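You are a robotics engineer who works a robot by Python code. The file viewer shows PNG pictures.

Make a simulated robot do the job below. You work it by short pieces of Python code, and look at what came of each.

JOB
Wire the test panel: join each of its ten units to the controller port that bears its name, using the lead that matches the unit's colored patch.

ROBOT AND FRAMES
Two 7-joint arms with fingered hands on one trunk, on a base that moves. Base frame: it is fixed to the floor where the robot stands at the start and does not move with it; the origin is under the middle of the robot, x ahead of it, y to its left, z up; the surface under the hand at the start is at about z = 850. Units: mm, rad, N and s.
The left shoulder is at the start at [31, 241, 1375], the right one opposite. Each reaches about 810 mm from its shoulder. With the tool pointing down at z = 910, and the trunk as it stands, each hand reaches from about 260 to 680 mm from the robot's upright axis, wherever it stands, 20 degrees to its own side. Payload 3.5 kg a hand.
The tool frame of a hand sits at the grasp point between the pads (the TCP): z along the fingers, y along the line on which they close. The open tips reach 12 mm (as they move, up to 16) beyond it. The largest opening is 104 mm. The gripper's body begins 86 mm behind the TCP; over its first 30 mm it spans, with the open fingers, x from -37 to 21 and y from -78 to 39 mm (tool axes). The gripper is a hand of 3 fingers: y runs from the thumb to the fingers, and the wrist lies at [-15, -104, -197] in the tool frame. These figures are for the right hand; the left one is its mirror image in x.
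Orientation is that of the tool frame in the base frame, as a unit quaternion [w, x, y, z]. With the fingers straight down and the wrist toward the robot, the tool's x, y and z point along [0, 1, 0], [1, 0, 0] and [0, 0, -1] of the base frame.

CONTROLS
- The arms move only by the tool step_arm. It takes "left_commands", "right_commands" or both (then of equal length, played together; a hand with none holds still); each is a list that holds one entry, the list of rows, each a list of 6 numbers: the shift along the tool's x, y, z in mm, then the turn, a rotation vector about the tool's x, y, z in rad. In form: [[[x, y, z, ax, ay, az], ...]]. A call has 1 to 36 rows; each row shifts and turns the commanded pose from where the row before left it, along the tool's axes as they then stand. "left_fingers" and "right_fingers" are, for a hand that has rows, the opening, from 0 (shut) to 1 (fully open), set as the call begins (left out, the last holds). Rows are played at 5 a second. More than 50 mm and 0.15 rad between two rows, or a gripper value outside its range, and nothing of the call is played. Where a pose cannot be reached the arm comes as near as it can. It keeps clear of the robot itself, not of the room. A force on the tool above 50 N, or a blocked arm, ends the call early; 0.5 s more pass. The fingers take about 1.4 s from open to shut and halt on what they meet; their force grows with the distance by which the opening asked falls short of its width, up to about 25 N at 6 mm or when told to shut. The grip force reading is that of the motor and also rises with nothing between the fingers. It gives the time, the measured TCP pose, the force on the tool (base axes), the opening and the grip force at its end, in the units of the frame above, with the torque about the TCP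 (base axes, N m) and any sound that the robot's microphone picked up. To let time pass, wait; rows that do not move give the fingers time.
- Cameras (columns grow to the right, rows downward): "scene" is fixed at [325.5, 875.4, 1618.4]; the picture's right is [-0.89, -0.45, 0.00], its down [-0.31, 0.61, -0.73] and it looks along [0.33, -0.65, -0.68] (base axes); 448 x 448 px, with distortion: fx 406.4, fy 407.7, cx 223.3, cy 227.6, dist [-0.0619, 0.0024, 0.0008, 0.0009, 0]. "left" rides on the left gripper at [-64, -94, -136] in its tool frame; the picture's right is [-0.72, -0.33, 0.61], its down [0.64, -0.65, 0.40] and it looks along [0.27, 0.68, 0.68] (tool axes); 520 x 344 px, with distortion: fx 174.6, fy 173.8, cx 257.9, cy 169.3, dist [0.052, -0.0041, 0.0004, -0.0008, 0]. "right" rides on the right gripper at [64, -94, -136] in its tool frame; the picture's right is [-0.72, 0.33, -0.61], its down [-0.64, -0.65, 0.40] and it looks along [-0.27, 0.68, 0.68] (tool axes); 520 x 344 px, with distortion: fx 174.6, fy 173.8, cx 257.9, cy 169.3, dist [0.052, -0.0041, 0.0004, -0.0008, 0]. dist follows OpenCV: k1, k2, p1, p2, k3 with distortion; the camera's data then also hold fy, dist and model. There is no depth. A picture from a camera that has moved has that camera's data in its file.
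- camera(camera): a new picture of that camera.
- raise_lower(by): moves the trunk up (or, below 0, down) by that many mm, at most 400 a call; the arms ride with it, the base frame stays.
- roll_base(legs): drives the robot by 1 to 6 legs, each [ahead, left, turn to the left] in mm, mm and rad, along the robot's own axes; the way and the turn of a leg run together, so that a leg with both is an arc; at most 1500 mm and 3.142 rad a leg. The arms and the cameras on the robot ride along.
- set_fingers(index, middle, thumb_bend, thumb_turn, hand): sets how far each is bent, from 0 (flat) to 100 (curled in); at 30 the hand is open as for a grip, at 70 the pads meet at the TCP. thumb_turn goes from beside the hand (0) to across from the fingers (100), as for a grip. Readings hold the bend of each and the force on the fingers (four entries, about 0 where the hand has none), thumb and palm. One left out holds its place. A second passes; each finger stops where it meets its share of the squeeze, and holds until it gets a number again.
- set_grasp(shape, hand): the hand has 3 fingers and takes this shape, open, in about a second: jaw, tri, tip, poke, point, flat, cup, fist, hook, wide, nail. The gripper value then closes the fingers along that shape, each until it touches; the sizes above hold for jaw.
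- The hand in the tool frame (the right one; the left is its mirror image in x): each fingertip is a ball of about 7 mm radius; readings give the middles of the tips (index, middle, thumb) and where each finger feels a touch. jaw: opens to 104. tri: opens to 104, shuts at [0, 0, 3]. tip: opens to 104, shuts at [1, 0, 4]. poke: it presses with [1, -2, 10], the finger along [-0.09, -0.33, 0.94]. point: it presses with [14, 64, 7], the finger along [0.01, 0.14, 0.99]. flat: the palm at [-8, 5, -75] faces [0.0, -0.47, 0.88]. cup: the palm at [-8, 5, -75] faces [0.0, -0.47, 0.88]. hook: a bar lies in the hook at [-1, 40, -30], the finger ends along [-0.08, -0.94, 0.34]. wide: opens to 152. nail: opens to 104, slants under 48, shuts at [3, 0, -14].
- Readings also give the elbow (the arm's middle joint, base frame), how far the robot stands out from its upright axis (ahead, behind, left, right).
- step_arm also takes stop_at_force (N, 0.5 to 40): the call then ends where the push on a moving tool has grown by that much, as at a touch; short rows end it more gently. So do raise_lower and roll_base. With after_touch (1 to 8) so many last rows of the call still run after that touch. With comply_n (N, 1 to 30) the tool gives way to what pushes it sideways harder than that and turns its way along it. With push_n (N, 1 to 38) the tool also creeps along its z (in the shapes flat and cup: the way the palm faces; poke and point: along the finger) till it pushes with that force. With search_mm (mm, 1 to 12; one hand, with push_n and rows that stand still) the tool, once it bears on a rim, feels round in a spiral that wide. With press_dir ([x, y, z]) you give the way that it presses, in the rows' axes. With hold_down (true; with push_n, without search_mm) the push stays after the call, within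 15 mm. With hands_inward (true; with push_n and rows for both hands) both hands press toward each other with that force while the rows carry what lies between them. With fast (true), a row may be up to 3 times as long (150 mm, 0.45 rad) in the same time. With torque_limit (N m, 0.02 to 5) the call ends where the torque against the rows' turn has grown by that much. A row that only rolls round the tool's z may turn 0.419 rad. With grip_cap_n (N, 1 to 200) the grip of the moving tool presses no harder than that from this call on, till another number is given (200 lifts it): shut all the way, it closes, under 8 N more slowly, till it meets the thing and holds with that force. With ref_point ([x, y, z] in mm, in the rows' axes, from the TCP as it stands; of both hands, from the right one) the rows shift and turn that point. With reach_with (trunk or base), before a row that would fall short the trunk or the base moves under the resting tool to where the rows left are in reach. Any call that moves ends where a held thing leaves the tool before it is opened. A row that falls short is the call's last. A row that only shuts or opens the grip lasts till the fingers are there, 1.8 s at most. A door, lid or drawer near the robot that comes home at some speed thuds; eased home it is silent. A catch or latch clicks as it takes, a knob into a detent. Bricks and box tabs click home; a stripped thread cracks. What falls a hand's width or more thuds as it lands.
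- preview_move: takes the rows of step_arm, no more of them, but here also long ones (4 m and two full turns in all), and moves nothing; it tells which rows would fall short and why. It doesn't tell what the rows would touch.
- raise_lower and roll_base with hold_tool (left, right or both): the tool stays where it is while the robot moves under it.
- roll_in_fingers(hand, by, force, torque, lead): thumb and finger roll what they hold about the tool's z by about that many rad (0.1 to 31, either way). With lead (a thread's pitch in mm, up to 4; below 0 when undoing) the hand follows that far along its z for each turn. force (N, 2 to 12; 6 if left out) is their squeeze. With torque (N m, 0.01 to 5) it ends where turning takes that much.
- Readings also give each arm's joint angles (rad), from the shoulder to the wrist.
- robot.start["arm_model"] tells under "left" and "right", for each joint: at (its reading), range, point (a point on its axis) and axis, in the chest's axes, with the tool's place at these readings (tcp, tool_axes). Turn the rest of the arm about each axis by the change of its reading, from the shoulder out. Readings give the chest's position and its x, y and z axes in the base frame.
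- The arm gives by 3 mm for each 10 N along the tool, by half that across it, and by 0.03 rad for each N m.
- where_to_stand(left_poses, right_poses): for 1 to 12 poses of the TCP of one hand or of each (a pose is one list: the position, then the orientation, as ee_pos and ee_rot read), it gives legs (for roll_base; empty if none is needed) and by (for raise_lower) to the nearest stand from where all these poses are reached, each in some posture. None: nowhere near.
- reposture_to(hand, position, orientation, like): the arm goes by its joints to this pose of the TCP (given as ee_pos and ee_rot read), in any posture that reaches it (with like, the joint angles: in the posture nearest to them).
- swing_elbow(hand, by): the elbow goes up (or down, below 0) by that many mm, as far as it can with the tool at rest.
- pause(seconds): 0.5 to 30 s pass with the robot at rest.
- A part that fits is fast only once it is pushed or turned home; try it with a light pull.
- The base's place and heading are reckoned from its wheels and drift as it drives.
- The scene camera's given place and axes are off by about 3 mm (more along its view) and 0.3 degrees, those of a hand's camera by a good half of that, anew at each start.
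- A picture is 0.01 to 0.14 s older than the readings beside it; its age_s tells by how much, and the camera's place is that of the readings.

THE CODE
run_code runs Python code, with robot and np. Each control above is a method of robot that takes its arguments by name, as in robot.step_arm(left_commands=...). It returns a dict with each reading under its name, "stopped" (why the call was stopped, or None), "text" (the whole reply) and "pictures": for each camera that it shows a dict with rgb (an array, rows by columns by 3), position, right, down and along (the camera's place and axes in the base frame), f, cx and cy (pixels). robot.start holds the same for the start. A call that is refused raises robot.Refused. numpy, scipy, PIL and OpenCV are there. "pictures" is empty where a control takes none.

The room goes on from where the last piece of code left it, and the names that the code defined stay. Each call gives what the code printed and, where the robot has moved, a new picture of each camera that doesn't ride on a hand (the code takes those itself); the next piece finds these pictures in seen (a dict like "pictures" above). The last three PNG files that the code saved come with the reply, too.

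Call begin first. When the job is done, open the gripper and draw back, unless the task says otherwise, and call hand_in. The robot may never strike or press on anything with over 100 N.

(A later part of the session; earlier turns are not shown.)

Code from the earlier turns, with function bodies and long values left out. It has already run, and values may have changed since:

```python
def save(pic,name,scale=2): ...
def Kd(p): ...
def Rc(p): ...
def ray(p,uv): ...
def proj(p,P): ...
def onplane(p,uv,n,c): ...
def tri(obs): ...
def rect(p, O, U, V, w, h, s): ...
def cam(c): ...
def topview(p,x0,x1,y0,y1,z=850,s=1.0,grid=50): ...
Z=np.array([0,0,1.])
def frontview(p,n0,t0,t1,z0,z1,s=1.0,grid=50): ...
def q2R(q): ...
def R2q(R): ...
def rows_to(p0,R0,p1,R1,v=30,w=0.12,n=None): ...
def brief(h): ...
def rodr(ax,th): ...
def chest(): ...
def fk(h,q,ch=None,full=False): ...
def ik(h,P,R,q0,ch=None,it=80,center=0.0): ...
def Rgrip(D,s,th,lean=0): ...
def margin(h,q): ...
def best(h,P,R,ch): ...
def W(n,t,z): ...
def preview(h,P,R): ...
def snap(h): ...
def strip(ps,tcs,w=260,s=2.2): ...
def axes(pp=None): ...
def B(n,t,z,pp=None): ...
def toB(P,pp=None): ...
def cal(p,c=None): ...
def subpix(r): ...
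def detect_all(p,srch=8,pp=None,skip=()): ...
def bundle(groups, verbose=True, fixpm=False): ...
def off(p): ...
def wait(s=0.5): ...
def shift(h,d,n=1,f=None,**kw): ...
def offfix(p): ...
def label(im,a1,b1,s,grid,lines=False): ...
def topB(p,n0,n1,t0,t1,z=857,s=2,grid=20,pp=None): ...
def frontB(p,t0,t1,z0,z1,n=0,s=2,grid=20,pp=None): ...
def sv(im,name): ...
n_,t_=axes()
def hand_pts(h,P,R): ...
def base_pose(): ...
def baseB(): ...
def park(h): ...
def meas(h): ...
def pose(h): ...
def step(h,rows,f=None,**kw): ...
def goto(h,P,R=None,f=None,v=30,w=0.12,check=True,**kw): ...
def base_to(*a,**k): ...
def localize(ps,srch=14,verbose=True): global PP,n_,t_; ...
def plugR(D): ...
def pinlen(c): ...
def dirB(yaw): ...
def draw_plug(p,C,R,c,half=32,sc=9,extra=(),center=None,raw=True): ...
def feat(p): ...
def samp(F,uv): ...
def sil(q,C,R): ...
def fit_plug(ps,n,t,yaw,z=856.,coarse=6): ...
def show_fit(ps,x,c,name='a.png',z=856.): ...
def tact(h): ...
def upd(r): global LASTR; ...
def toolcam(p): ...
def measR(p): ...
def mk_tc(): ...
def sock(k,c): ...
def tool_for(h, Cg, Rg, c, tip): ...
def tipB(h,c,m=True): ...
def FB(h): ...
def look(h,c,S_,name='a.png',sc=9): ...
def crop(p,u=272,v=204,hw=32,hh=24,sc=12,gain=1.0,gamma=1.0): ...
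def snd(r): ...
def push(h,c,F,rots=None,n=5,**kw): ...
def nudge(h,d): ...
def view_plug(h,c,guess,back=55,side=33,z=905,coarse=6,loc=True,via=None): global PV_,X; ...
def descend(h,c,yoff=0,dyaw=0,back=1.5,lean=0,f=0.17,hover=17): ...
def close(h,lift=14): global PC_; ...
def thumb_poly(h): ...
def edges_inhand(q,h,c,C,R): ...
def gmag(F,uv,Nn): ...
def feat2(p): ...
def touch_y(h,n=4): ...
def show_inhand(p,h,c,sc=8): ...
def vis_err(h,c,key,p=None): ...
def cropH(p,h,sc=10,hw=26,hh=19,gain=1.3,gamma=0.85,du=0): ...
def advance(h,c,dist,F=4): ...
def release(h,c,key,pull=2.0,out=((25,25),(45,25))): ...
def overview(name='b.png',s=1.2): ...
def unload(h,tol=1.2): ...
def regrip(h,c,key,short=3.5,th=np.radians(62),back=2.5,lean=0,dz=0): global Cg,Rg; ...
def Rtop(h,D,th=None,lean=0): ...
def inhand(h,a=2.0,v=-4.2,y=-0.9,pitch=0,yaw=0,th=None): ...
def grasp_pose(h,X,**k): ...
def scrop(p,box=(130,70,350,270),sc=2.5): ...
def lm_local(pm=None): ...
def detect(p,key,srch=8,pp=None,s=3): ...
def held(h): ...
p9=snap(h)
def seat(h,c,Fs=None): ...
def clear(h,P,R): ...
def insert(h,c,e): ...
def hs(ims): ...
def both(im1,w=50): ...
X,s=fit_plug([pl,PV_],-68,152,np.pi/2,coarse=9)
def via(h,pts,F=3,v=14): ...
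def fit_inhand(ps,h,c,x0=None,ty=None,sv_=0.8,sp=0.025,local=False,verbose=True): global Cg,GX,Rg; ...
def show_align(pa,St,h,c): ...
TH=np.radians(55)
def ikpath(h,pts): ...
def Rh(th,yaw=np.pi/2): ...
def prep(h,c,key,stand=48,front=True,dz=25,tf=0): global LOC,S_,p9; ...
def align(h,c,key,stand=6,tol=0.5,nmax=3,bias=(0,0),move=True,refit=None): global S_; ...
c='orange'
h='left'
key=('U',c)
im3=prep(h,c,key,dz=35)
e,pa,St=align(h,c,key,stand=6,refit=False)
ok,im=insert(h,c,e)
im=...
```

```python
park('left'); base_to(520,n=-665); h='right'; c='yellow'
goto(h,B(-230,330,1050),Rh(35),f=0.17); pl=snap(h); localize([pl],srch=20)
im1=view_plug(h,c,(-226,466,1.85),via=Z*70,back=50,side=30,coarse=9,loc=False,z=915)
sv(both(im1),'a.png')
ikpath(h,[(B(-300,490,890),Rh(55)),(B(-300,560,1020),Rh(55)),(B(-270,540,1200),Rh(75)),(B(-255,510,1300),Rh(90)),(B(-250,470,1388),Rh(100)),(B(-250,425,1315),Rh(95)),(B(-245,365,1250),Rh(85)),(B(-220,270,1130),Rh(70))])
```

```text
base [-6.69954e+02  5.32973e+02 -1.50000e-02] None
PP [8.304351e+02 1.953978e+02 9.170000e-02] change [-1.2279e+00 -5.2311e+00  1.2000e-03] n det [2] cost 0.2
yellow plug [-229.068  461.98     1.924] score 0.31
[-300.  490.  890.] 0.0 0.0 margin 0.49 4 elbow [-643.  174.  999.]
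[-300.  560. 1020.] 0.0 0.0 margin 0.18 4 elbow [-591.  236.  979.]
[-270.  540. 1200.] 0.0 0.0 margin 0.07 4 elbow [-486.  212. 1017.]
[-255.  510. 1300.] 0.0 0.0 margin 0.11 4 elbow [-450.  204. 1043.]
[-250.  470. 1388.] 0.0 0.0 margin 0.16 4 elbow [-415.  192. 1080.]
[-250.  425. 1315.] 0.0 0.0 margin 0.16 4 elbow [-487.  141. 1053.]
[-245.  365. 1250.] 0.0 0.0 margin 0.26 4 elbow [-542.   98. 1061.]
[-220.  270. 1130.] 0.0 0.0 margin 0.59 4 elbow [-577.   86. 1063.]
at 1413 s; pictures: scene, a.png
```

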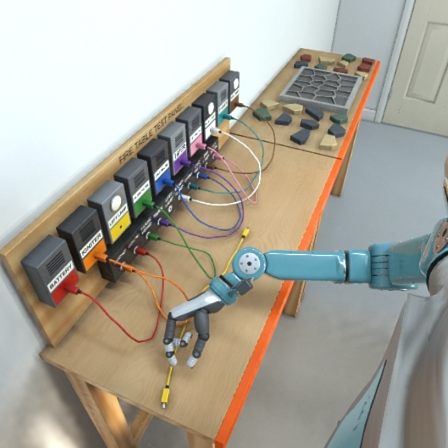

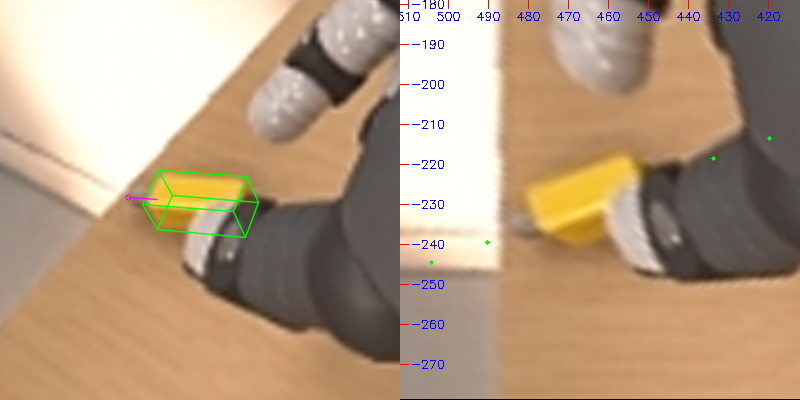

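```python
import inspect
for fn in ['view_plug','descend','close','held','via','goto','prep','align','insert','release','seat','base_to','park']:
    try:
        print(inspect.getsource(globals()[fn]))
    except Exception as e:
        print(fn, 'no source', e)
print(h,c,X,TH)
```

```text
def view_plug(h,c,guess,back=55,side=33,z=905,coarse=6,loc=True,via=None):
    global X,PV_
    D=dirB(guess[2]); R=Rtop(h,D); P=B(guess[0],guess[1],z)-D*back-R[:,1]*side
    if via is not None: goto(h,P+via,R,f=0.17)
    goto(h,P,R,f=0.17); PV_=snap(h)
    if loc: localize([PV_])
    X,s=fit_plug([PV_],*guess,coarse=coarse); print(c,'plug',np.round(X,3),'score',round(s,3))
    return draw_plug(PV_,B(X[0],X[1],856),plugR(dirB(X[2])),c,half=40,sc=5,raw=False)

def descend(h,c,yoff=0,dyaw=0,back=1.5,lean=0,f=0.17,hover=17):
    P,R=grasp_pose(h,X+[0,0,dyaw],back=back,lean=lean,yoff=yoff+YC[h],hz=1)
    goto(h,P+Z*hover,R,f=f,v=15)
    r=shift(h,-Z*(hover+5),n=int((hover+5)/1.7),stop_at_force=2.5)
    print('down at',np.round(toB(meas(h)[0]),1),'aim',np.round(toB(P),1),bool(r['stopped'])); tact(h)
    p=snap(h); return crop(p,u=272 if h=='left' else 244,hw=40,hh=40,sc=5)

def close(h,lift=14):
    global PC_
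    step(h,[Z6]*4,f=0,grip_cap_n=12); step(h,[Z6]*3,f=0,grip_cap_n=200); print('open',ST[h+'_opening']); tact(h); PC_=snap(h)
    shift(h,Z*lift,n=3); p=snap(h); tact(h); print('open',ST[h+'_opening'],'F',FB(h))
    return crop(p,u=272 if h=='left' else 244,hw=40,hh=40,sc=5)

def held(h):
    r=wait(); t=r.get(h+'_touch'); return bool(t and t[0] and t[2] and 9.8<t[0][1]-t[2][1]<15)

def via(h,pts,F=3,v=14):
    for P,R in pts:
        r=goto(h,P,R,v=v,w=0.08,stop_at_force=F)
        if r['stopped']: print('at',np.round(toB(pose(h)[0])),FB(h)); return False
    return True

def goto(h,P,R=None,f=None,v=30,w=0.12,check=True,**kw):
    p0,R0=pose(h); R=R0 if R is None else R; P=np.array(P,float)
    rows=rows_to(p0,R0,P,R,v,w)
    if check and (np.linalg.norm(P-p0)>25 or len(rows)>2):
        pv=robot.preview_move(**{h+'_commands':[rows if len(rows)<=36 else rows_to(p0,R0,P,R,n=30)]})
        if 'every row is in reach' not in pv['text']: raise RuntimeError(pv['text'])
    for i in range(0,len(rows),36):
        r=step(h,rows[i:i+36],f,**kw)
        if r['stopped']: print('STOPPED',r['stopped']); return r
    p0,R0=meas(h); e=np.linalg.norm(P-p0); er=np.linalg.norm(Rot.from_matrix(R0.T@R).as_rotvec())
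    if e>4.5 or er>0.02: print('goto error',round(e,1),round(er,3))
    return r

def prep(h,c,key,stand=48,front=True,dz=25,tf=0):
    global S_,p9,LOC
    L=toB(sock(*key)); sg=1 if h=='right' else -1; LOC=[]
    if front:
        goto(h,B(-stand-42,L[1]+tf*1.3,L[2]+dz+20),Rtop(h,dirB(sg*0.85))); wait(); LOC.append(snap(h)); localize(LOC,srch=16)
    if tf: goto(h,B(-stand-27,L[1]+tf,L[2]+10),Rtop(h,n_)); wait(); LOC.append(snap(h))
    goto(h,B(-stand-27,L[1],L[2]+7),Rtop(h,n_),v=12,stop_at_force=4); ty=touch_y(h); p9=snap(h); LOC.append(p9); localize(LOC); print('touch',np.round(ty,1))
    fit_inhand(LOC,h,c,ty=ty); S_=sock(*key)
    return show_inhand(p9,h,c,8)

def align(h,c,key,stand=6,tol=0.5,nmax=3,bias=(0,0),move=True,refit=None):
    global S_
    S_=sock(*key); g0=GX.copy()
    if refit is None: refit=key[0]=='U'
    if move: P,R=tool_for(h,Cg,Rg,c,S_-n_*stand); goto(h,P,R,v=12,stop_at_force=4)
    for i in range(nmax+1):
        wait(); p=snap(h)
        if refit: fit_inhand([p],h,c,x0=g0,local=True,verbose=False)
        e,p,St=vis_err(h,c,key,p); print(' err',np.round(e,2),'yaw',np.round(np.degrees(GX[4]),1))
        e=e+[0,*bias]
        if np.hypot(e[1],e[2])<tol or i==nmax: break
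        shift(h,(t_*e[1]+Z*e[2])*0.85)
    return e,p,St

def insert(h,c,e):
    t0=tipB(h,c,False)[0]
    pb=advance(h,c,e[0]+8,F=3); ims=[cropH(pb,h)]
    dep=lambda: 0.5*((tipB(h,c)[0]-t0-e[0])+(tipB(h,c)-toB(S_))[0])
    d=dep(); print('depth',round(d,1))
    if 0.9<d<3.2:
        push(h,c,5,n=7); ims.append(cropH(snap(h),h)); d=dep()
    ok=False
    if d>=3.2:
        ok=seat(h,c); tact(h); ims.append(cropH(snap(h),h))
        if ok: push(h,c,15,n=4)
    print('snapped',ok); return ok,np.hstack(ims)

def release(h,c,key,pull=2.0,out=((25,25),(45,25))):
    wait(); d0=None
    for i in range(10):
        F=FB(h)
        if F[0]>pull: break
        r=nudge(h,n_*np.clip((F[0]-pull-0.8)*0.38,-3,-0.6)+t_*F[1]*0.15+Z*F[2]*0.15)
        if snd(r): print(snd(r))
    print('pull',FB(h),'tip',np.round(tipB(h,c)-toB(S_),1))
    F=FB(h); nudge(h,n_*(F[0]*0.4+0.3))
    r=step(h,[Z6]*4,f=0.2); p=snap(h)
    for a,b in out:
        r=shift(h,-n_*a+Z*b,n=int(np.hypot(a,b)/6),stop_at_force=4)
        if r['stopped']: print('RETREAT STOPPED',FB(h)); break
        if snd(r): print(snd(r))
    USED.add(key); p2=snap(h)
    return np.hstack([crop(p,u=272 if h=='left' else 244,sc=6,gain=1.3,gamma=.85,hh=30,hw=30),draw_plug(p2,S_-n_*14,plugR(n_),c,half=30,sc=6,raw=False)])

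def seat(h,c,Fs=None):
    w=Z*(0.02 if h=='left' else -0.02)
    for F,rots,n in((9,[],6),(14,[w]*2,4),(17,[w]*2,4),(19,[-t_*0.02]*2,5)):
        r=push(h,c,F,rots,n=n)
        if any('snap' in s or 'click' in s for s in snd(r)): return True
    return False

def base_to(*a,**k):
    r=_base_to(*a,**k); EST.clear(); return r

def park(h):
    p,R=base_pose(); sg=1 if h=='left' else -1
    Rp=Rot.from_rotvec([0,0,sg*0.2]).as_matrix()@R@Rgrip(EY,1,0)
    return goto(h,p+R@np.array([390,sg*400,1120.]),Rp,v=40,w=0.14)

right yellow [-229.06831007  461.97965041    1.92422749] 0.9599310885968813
at 1413 s; pictures: none, as the robot has not moved
```

```python
im=view_plug(h,c,(-228.5,464,1.87),back=62,side=28,loc=False)
sv(both(im),'a')
save(snap('scene'),'b',2)
```

```text
yellow plug [-228.134  464.091    1.951] score 0.476
Traceback (most recent call last):
  File "code134", line 2, in <module>
    sv(both(im),'a')
    ~~^^^^^^^^^^^^^^
  File "code15", line 15, in sv
    def sv(im,name): Image.fromarray(np.ascontiguousarray(im)).save(name)
                     ~~~~~~~~~~~~~~~~~~~~~~~~~~~~~~~~~~~~~~~~~~~~~~^^^^^^
ValueError: unknown file extension:
at 1414 s; pictures: scene
```

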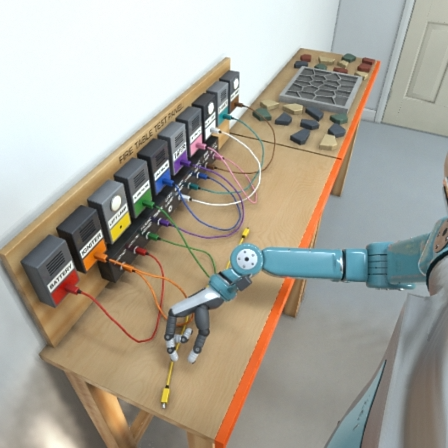

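```python
sv(both(im),'a.png')
save(snap('scene'),'b.png',2)
```

```text
at 1414 s; pictures: a.png, b.png
```

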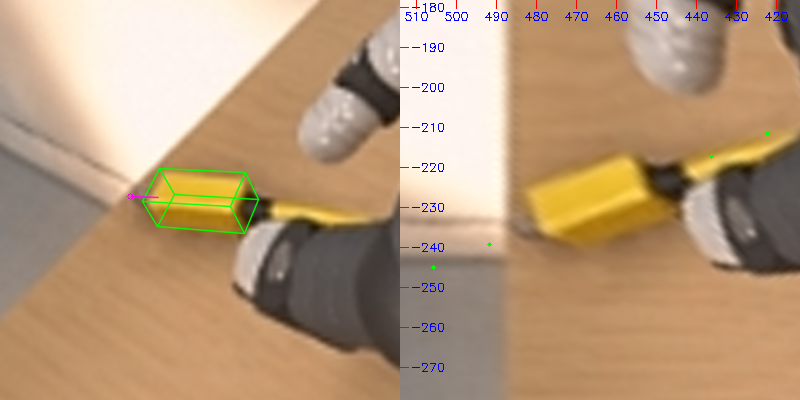

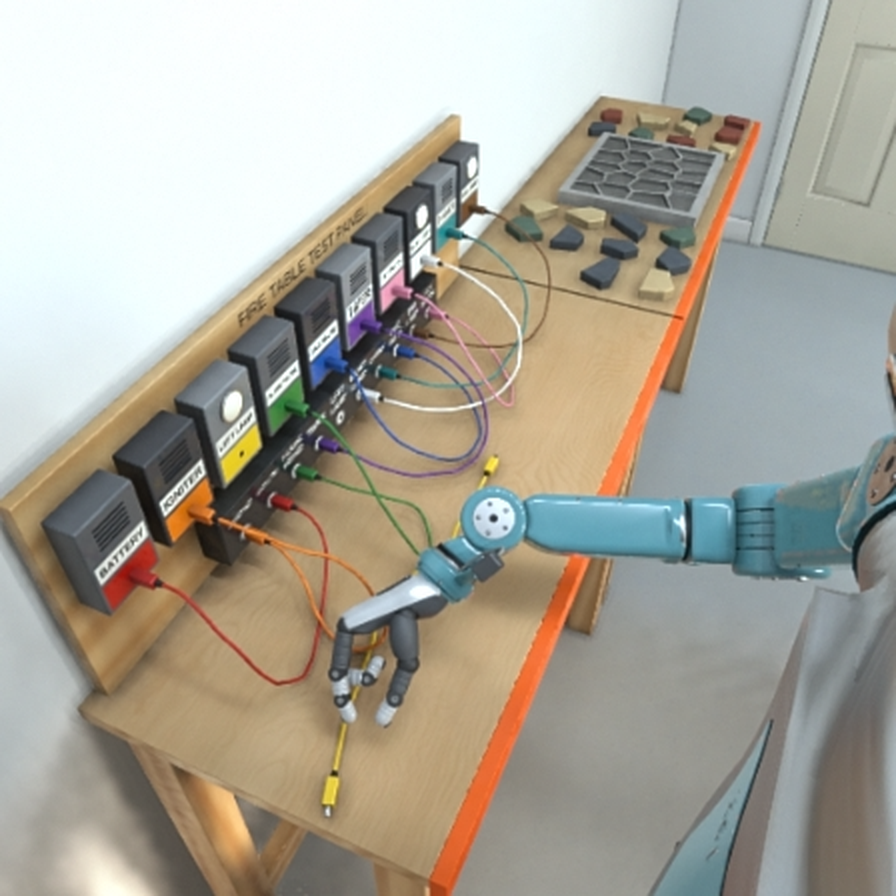

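```python
X=np.array([-228.1,464.1,1.89])
im=descend(h,c,back=2.5); sv(im,'a.png')
```

```text
down at [-225.3  459.7  859.7] aim [-226.   459.   860.9] True
 tips [0.7, 15.6, 3.8] [0.6, -17.3, 2.6] ff [0.0, 0.0, 0.0, 0.0, 0.6, 0.0] touch [None, None, [-4.7, -18.7, 10.9]]
at 1418 s; pictures: scene, a.png
```

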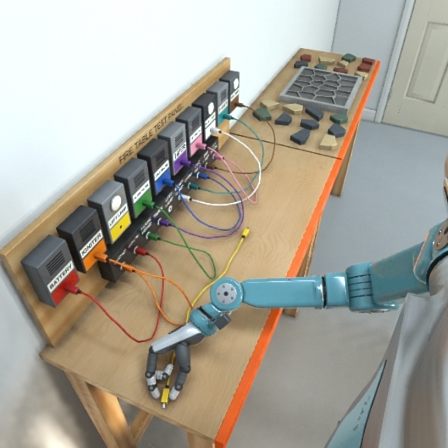

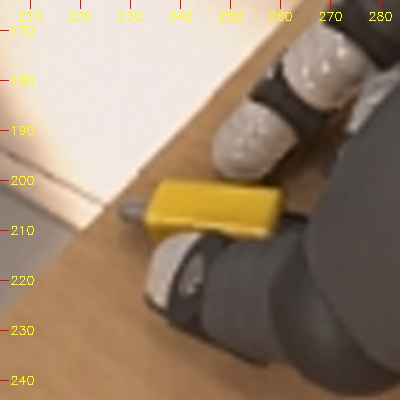

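```python
im=close(h); print('held',held(h)); sv(im,'a.png')
sc=snap('scene'); sv(scrop(sc,(140,220,280,420),4),'b.png')
```

```text
open 7.9
 tips [0.8, 8.7, 3.3] [0.8, -13.0, 2.8] ff [9.6, 0.1, 0.0, 0.0, 10.1, 0.0] touch [[1.9, 4.2, 4.2], None, [0.7, -7.5, 2.7]]
 tips [0.8, 8.7, 3.3] [-0.4, -12.7, 2.7] ff [9.7, 0.0, 0.1, 0.0, 9.8, 0.1] touch [[0.7, 6.0, 4.7], None, [1.0, -6.3, 2.9]]
open 7.8 F [-0.1  0.6  0.4]
held True
at 1422 s; pictures: scene, a.png, b.png
```

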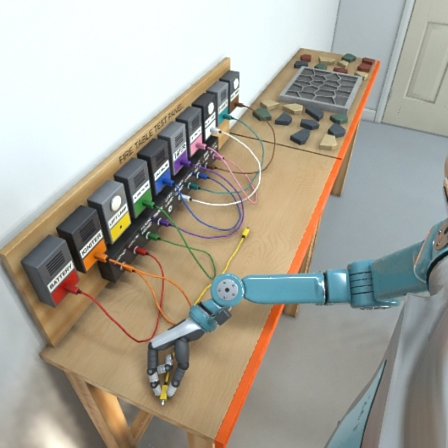

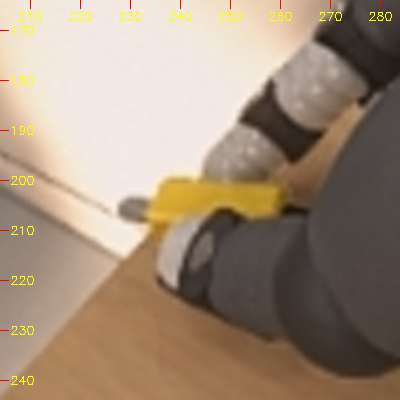

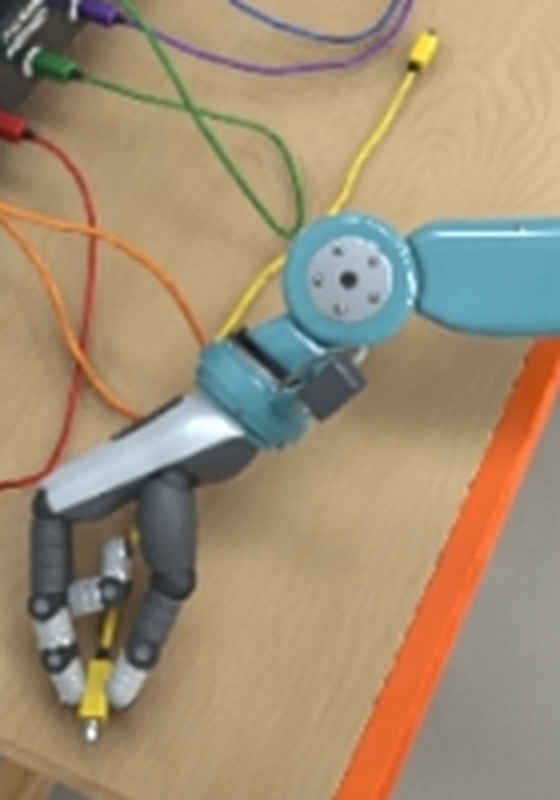

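```python
ok=via(h,[(B(-300,490,890),Rh(55))],v=12); print(ok,FB(h))
s1=snap('scene')
if ok: ok=via(h,[(B(-300,555,1020),None)],v=12); print(ok,FB(h),held(h))
s2=snap('scene')
sv(hs([scrop(s1,(110,200,290,440),3),scrop(s2,(110,200,290,440),3)]),'a.png')
```

```text
True [ 0.5  0.7 -0.3]
True [-1.  -0.8 -0.2] True
at 1433 s; pictures: scene, a.png
```

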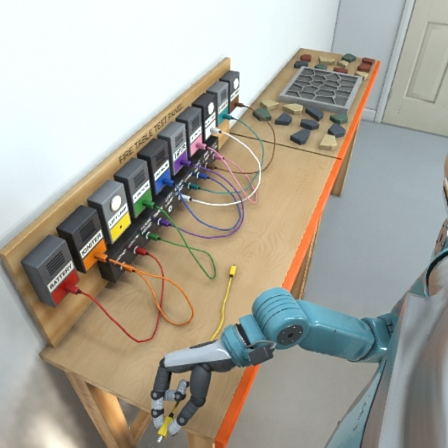

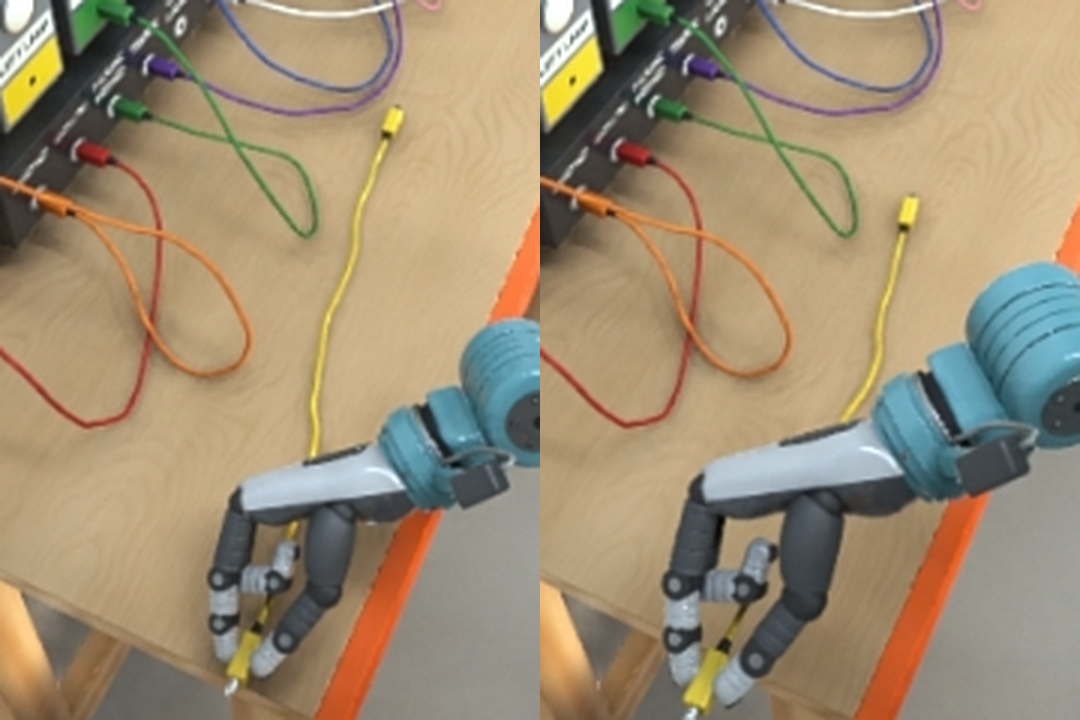

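```python
ok=via(h,[(B(-255,535,1200),Rh(75)),(B(-250,505,1300),Rh(90))],v=12); print(ok,FB(h),held(h))
s1=snap('scene')
if ok:
    goto(h,B(-250,480,1345),Rh(95),v=10,w=0.08); goto(h,B(-250,470,1388),Rh(100),v=10,w=0.08); wait(3); print(FB(h),held(h))
s2=snap('scene')
sv(hs([scrop(s1,(60,150,330,448),2),scrop(s2,(60,150,330,448),2)]),'a.png')
```

```text
True [-0.3  0.5  0.3] True
[-0.2 -0.1 -0.3] True
at 1453 s; pictures: scene, a.png
```

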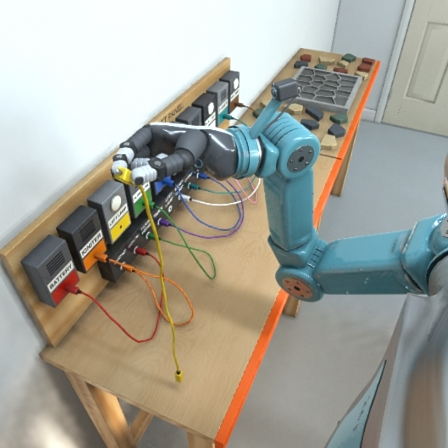

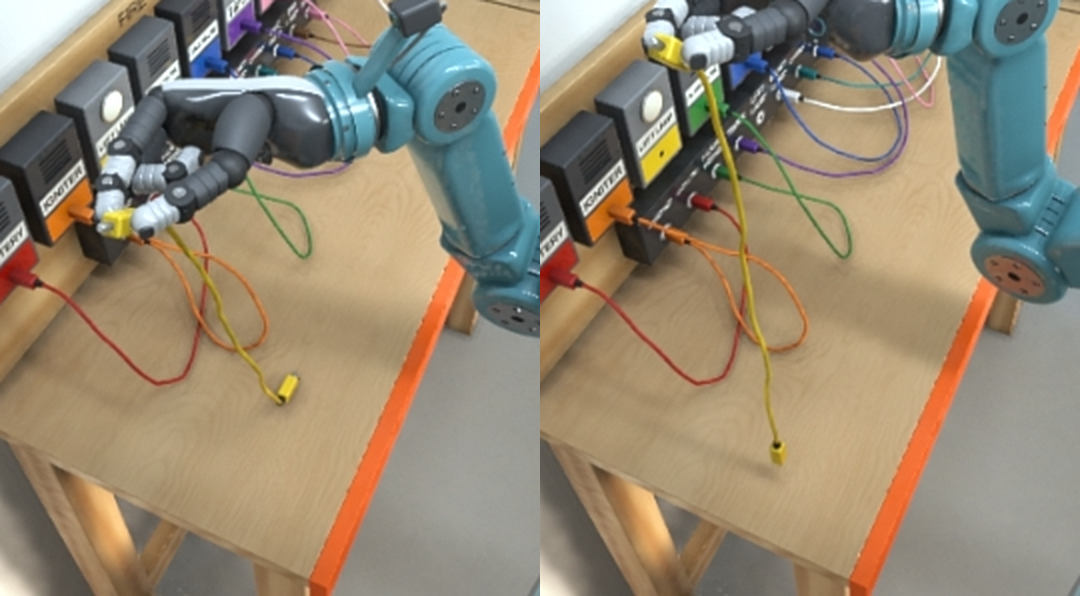

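```python
goto(h,B(-250,463,1355),None,v=8,w=0.08); s1=snap('scene')
goto(h,B(-250,425,1315),Rh(95),v=10,w=0.08); s2=snap('scene')
goto(h,B(-248,365,1250),Rh(85),v=12,w=0.08); s3=snap('scene')
print(FB(h),held(h))
sv(hs([scrop(s,(120,280,260,420),3) for s in (s1,s2,s3)]),'a.png')
```

```text
[-0.1  0.2 -0.1] True
at 1459 s; pictures: scene, a.png
```

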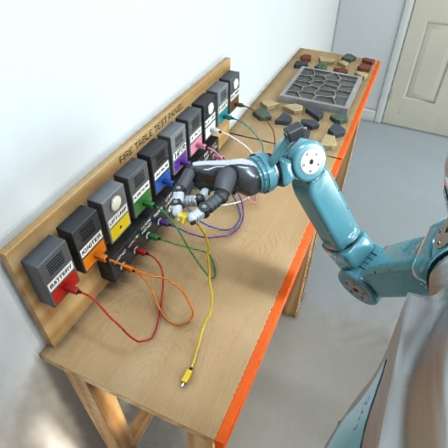

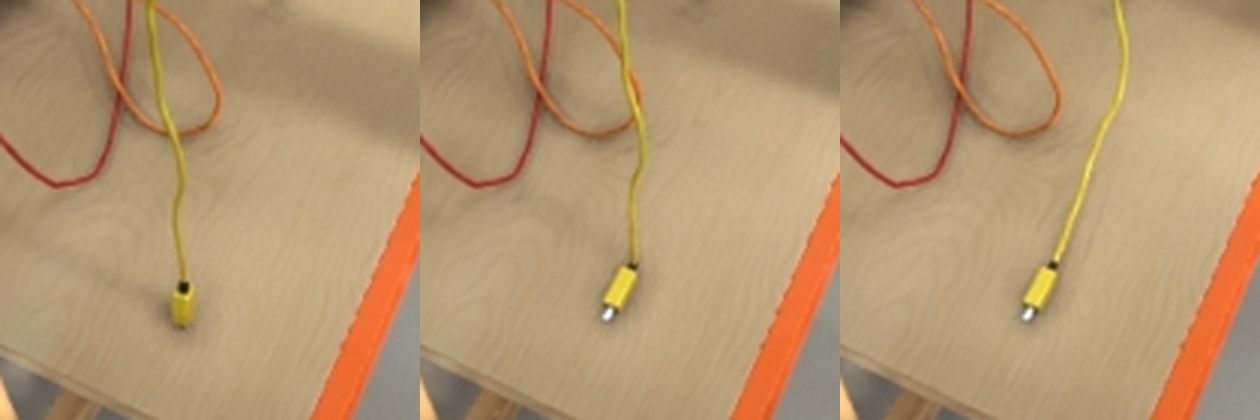

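```python
goto(h,B(-250,290,1150),Rh(70),v=14,w=0.08)
r=base_to(360,-620); print(r and r['stopped'])
print(np.round(toB(pose(h)[0])),FB(h),held(h))
save(snap('scene'),'b.png',2); save(snap(h),'a.png',2)
```

```text
base [-6.17469e+02  3.62244e+02  1.20000e-02] None
None
[-196.  121. 1149.] [ 0.3 -0.3 -0.4] True
at 1465 s; pictures: scene, b.png, a.png
```

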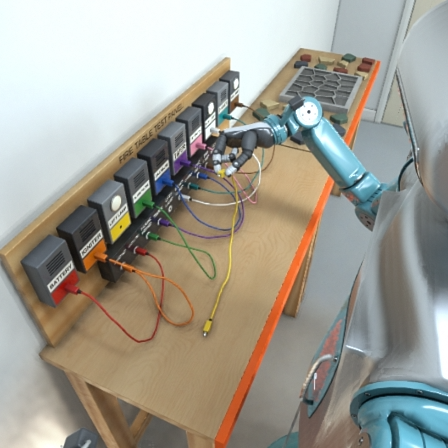

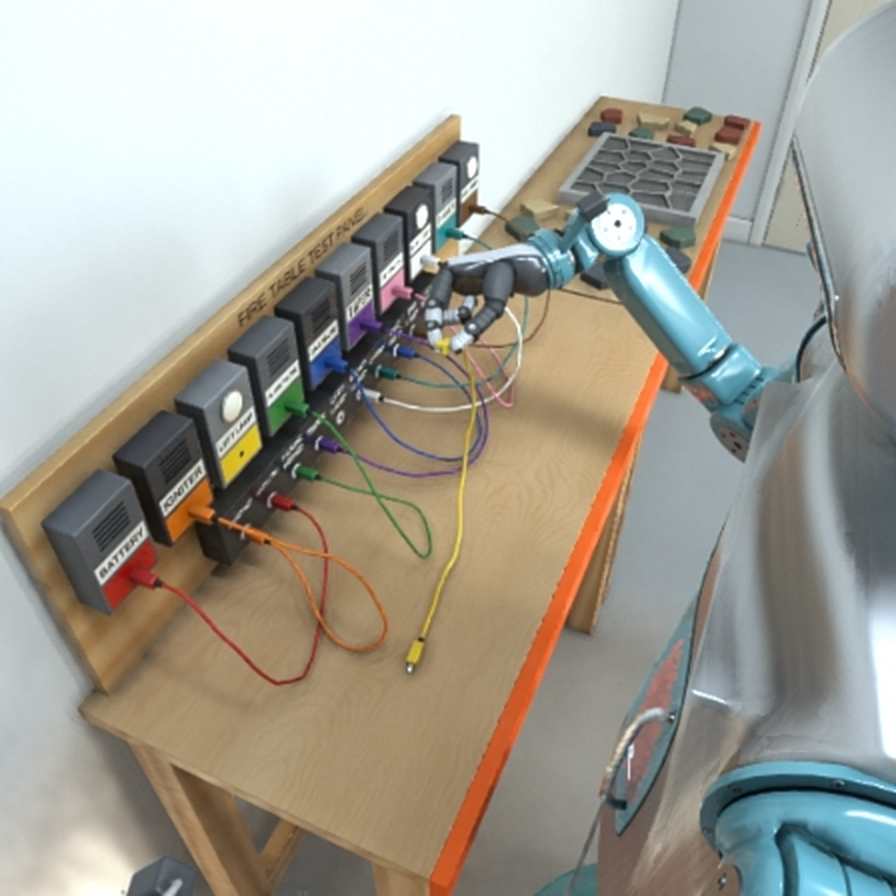

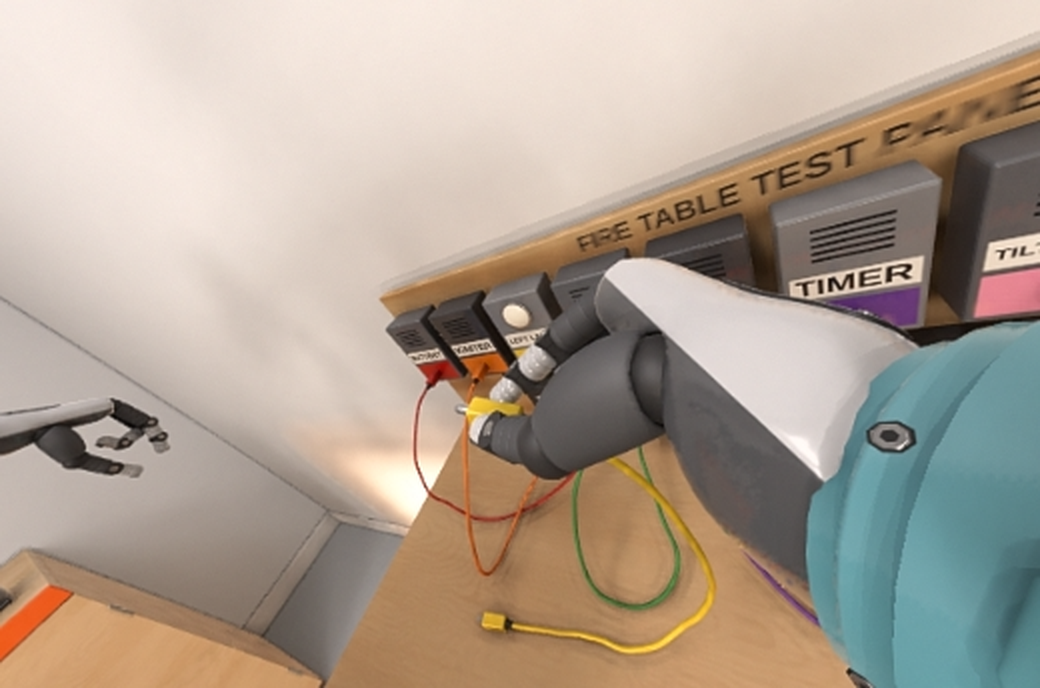

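```python
key=('P',c); LOC=[]
goto(h,B(-135,100,1085),Rtop(h,dirB(0.85)),v=20,stop_at_force=4); wait(); LOC.append(snap(h)); localize(LOC,srch=20)
goto(h,B(-95,92,1065),Rtop(h,n_),v=20,stop_at_force=4); wait(); LOC.append(snap(h)); localize(LOC,srch=14)
print(np.round(toB(pose(h)[0])),FB(h),held(h))
save(LOC[0],'a.png',2); save(LOC[1],'c.png',2); sv(scrop(snap('scene'),(90,130,290,350),4),'b.png')
```

```text
PP [8.319840e+02 1.959217e+02 9.840000e-02] change [1.5488 0.5239 0.0067] n det [5] cost 0.6
PP [8.319432e+02 1.965634e+02 1.006000e-01] change [-0.0407  0.6416  0.0022] n det [5, 4] cost 1.2
[ -95.   91. 1065.] [ 0.3  0.3 -0.2] True
at 1473 s; pictures: scene, a.png, c.png, b.png
```

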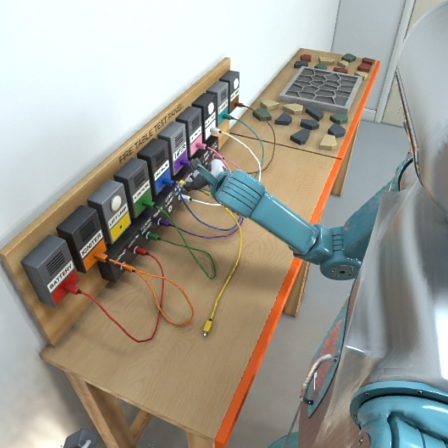

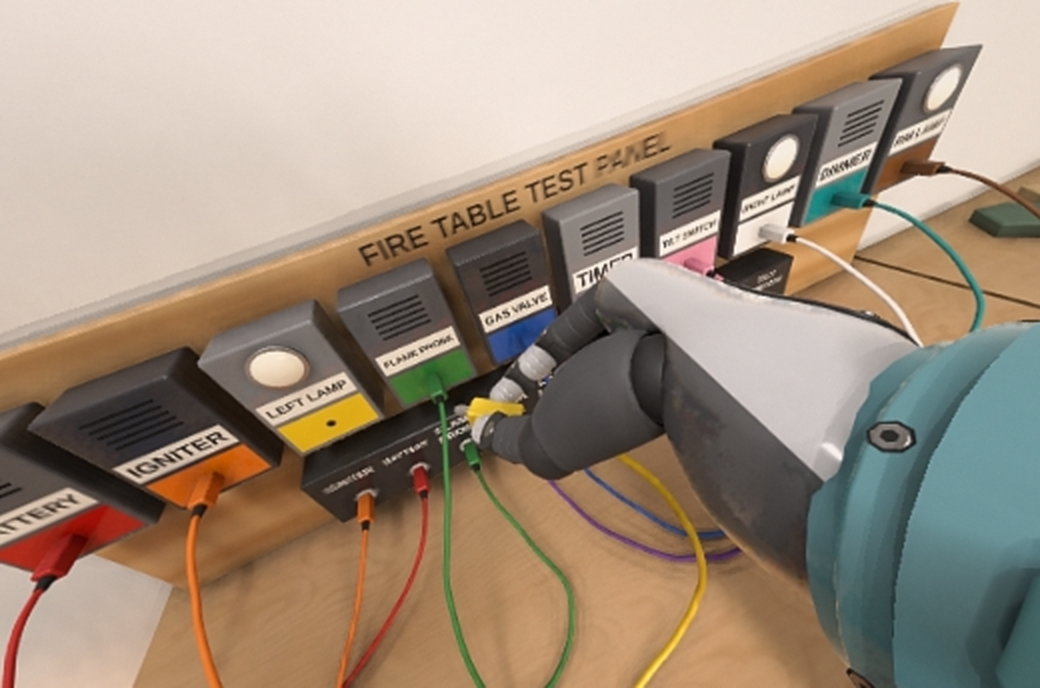

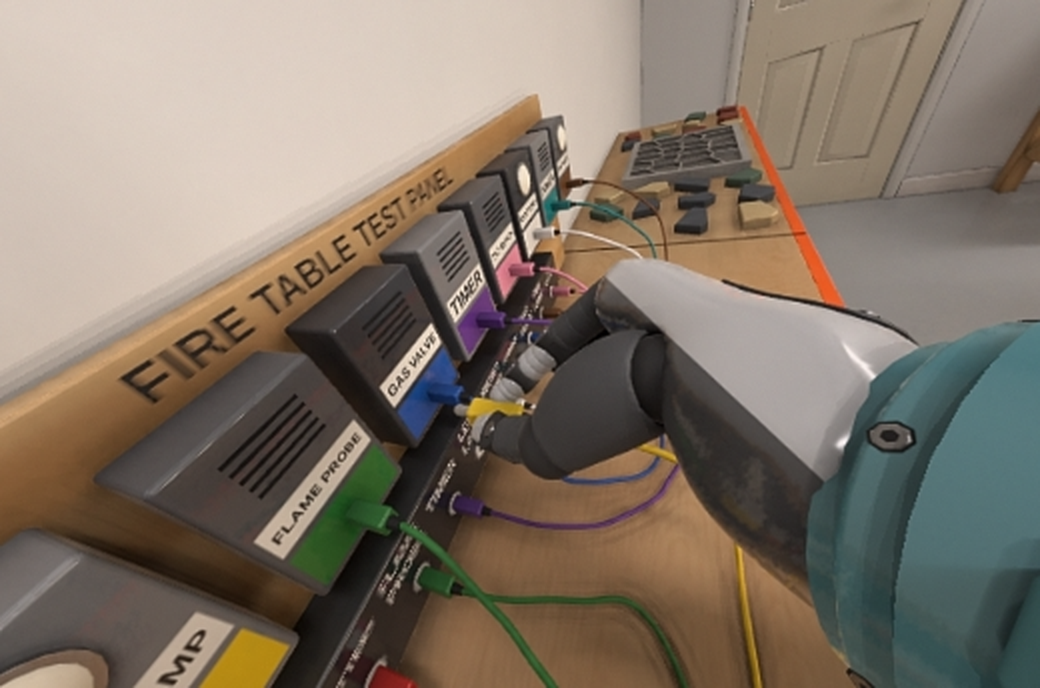

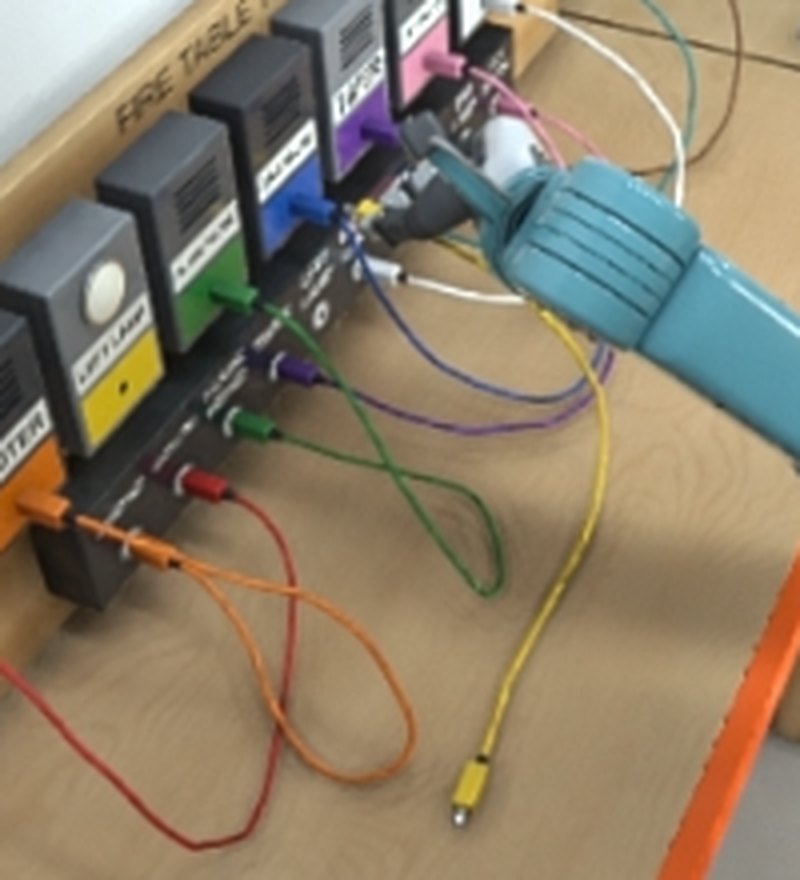

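```python
L=toB(sock(*key)); print(L)
r=goto(h,B(-85,92,945),None,v=12,stop_at_force=4); wait(); LOC.append(snap(h))
print(np.round(toB(pose(h)[0])),FB(h),held(h)); tact(h)
save(LOC[-1],'a.png',2); sv(scrop(snap('scene'),(90,130,290,350),4),'b.png')
```

```text
[5.83653115e-01 2.76339686e+01 9.10339484e+02]
[-85.  93. 945.] [0.3 0.  0.1] True
 tips [0.8, 10.0, 3.4] [0.4, -11.8, 1.7] ff [10.1, 0.1, 0.0, 0.0, 10.0, 0.0] touch [[1.2, 5.0, 4.4], None, [0.3, -7.3, 2.9]]
at 1480 s; pictures: scene, a.png, b.png
```

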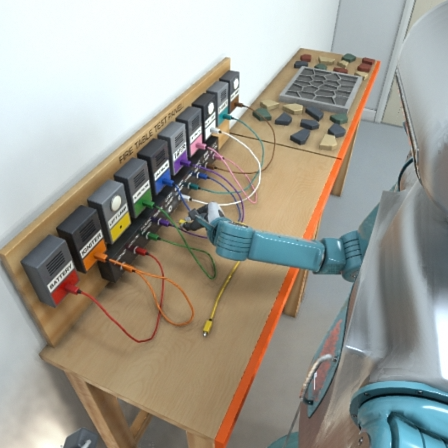

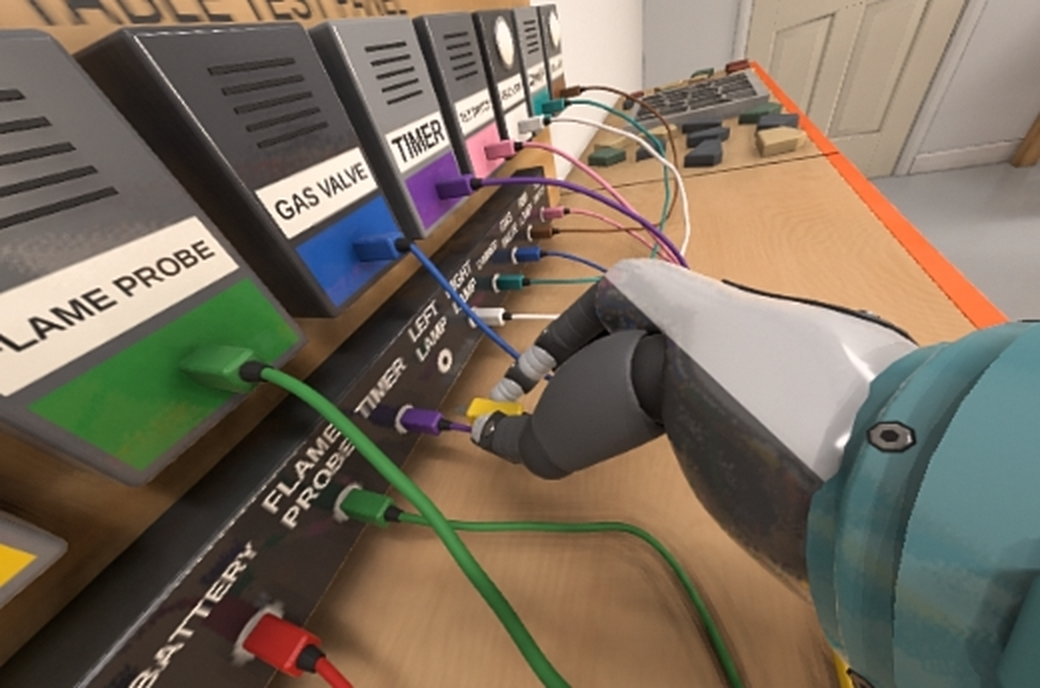

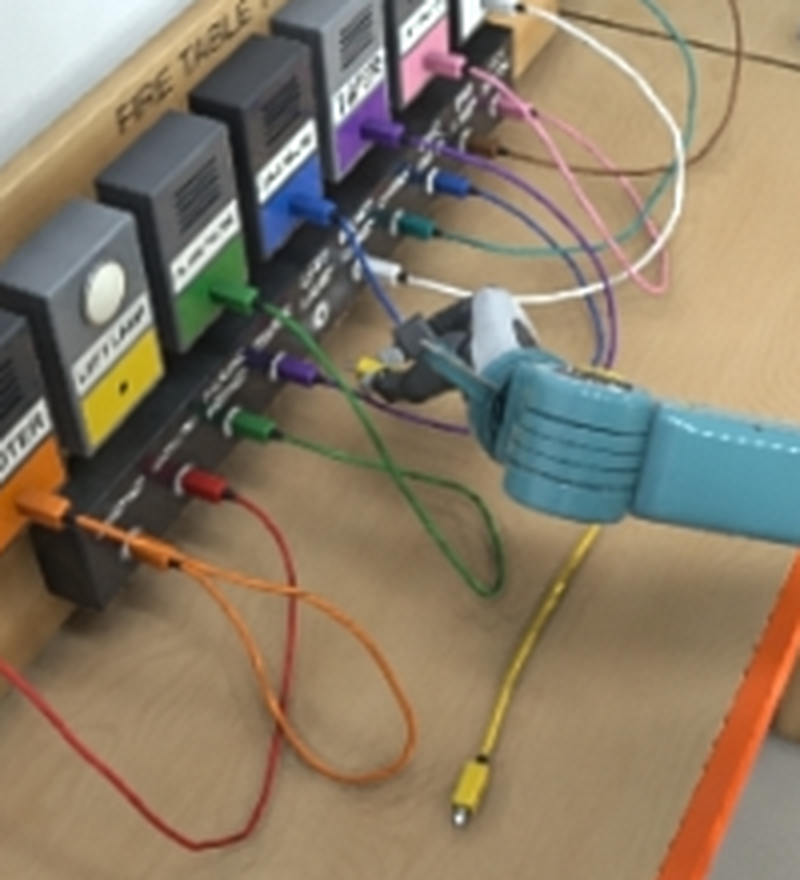

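```python
r=goto(h,B(-66,58,932),None,v=8,stop_at_force=4); wait(); LOC.append(snap(h)); print(np.round(toB(pose(h)[0])),FB(h)); tact(h)
r=goto(h,B(-66,L[1],L[2]+7),None,v=8,stop_at_force=4); ty=touch_y(h); p9=snap(h); LOC.append(p9); localize(LOC); print('touch',np.round(ty,1),FB(h)); tact(h)
fit_inhand(LOC,h,c,ty=ty); S_=sock(*key)
sv(show_inhand(p9,h,c,8),'c.png'); save(p9,'a.png',2)
```

```text
[-66.  58. 932.] [ 0.2  0.1 -0.1]
 tips [1.9, 9.5, 4.5] [0.4, -11.8, 1.7] ff [10.9, 0.1, 0.0, 0.0, 10.8, 0.0] touch [[0.5, 4.4, 3.8], None, [0.5, -6.0, 3.2]]
PP [8.310634e+02 1.969778e+02 9.780000e-02] change [-0.8798  0.4144 -0.0028] n det [5, 4, 7, 7, 7] cost 5.7
touch [ 1.1 -1.   3.6] [ 0.3 -0.   0.3]
 tips [1.9, 9.5, 4.5] [0.4, -11.8, 1.7] ff [10.8, 0.0, 0.1, 0.0, 11.0, 0.1] touch [[0.5, 4.7, 4.3], None, [1.3, -6.8, 2.9]]
inhand a,v,y [ 0.6 -4.8 -1.2] pitch,yaw deg [3. 1.] pts [34, 33, 34, 29, 31]
at 1486 s; pictures: scene, c.png, a.png
```

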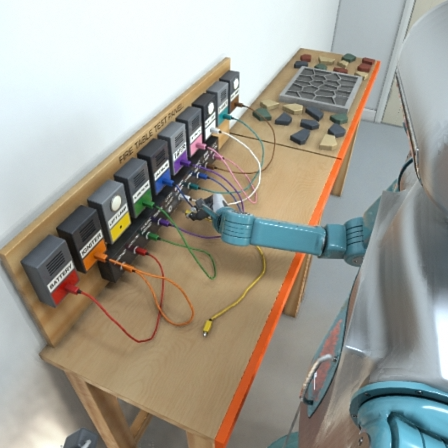

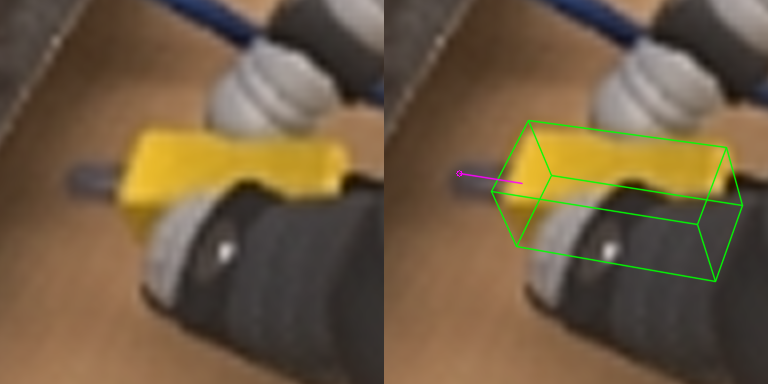

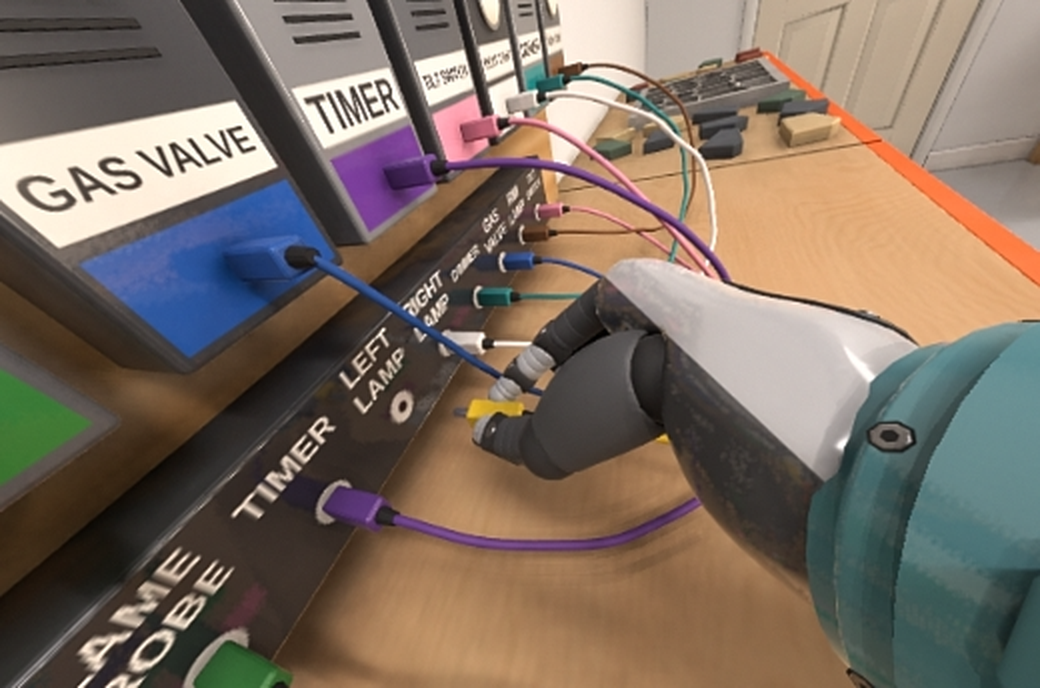

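```python
p10=snap(h)
fit_inhand([p9,p10],h,c,ty=ty); sv(show_inhand(p9,h,c,8),'c.png')
```

```text
inhand a,v,y [ 1.2 -4.9 -1.2] pitch,yaw deg [1.  1.9] pts [32, 33]
at 1486 s; pictures: c.png
```

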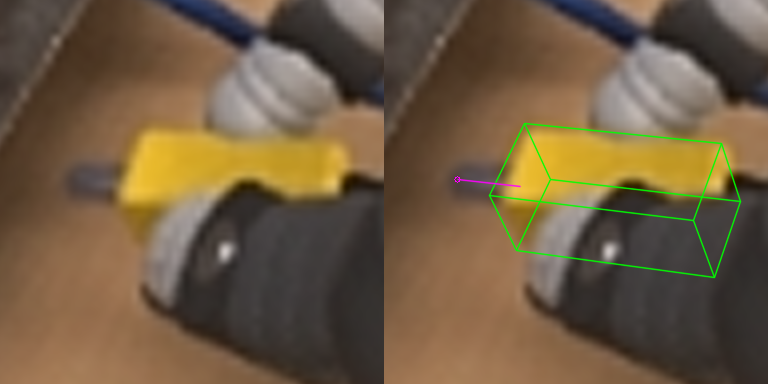

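```python
e,pa,St=align(h,c,key,stand=8,bias=(-0.3,0),refit=True); print(FB(h)); tact(h)
sv(show_align(pa,St,h,c),'a.png'); save(pa,'b.png',2)
```

```text
err [ 8.28  1.86 -1.06] yaw 1.0
 err [8.46 0.31 0.29] yaw 2.8
[ 0.1  0.1 -0. ]
 tips [1.9, 9.5, 4.5] [0.4, -11.8, 1.7] ff [10.9, 0.0, 0.1, 0.1, 11.1, 0.0] touch [[1.7, 5.0, 3.8], None, [0.5, -6.4, 3.1]]
at 1490 s; pictures: scene, a.png, b.png
```

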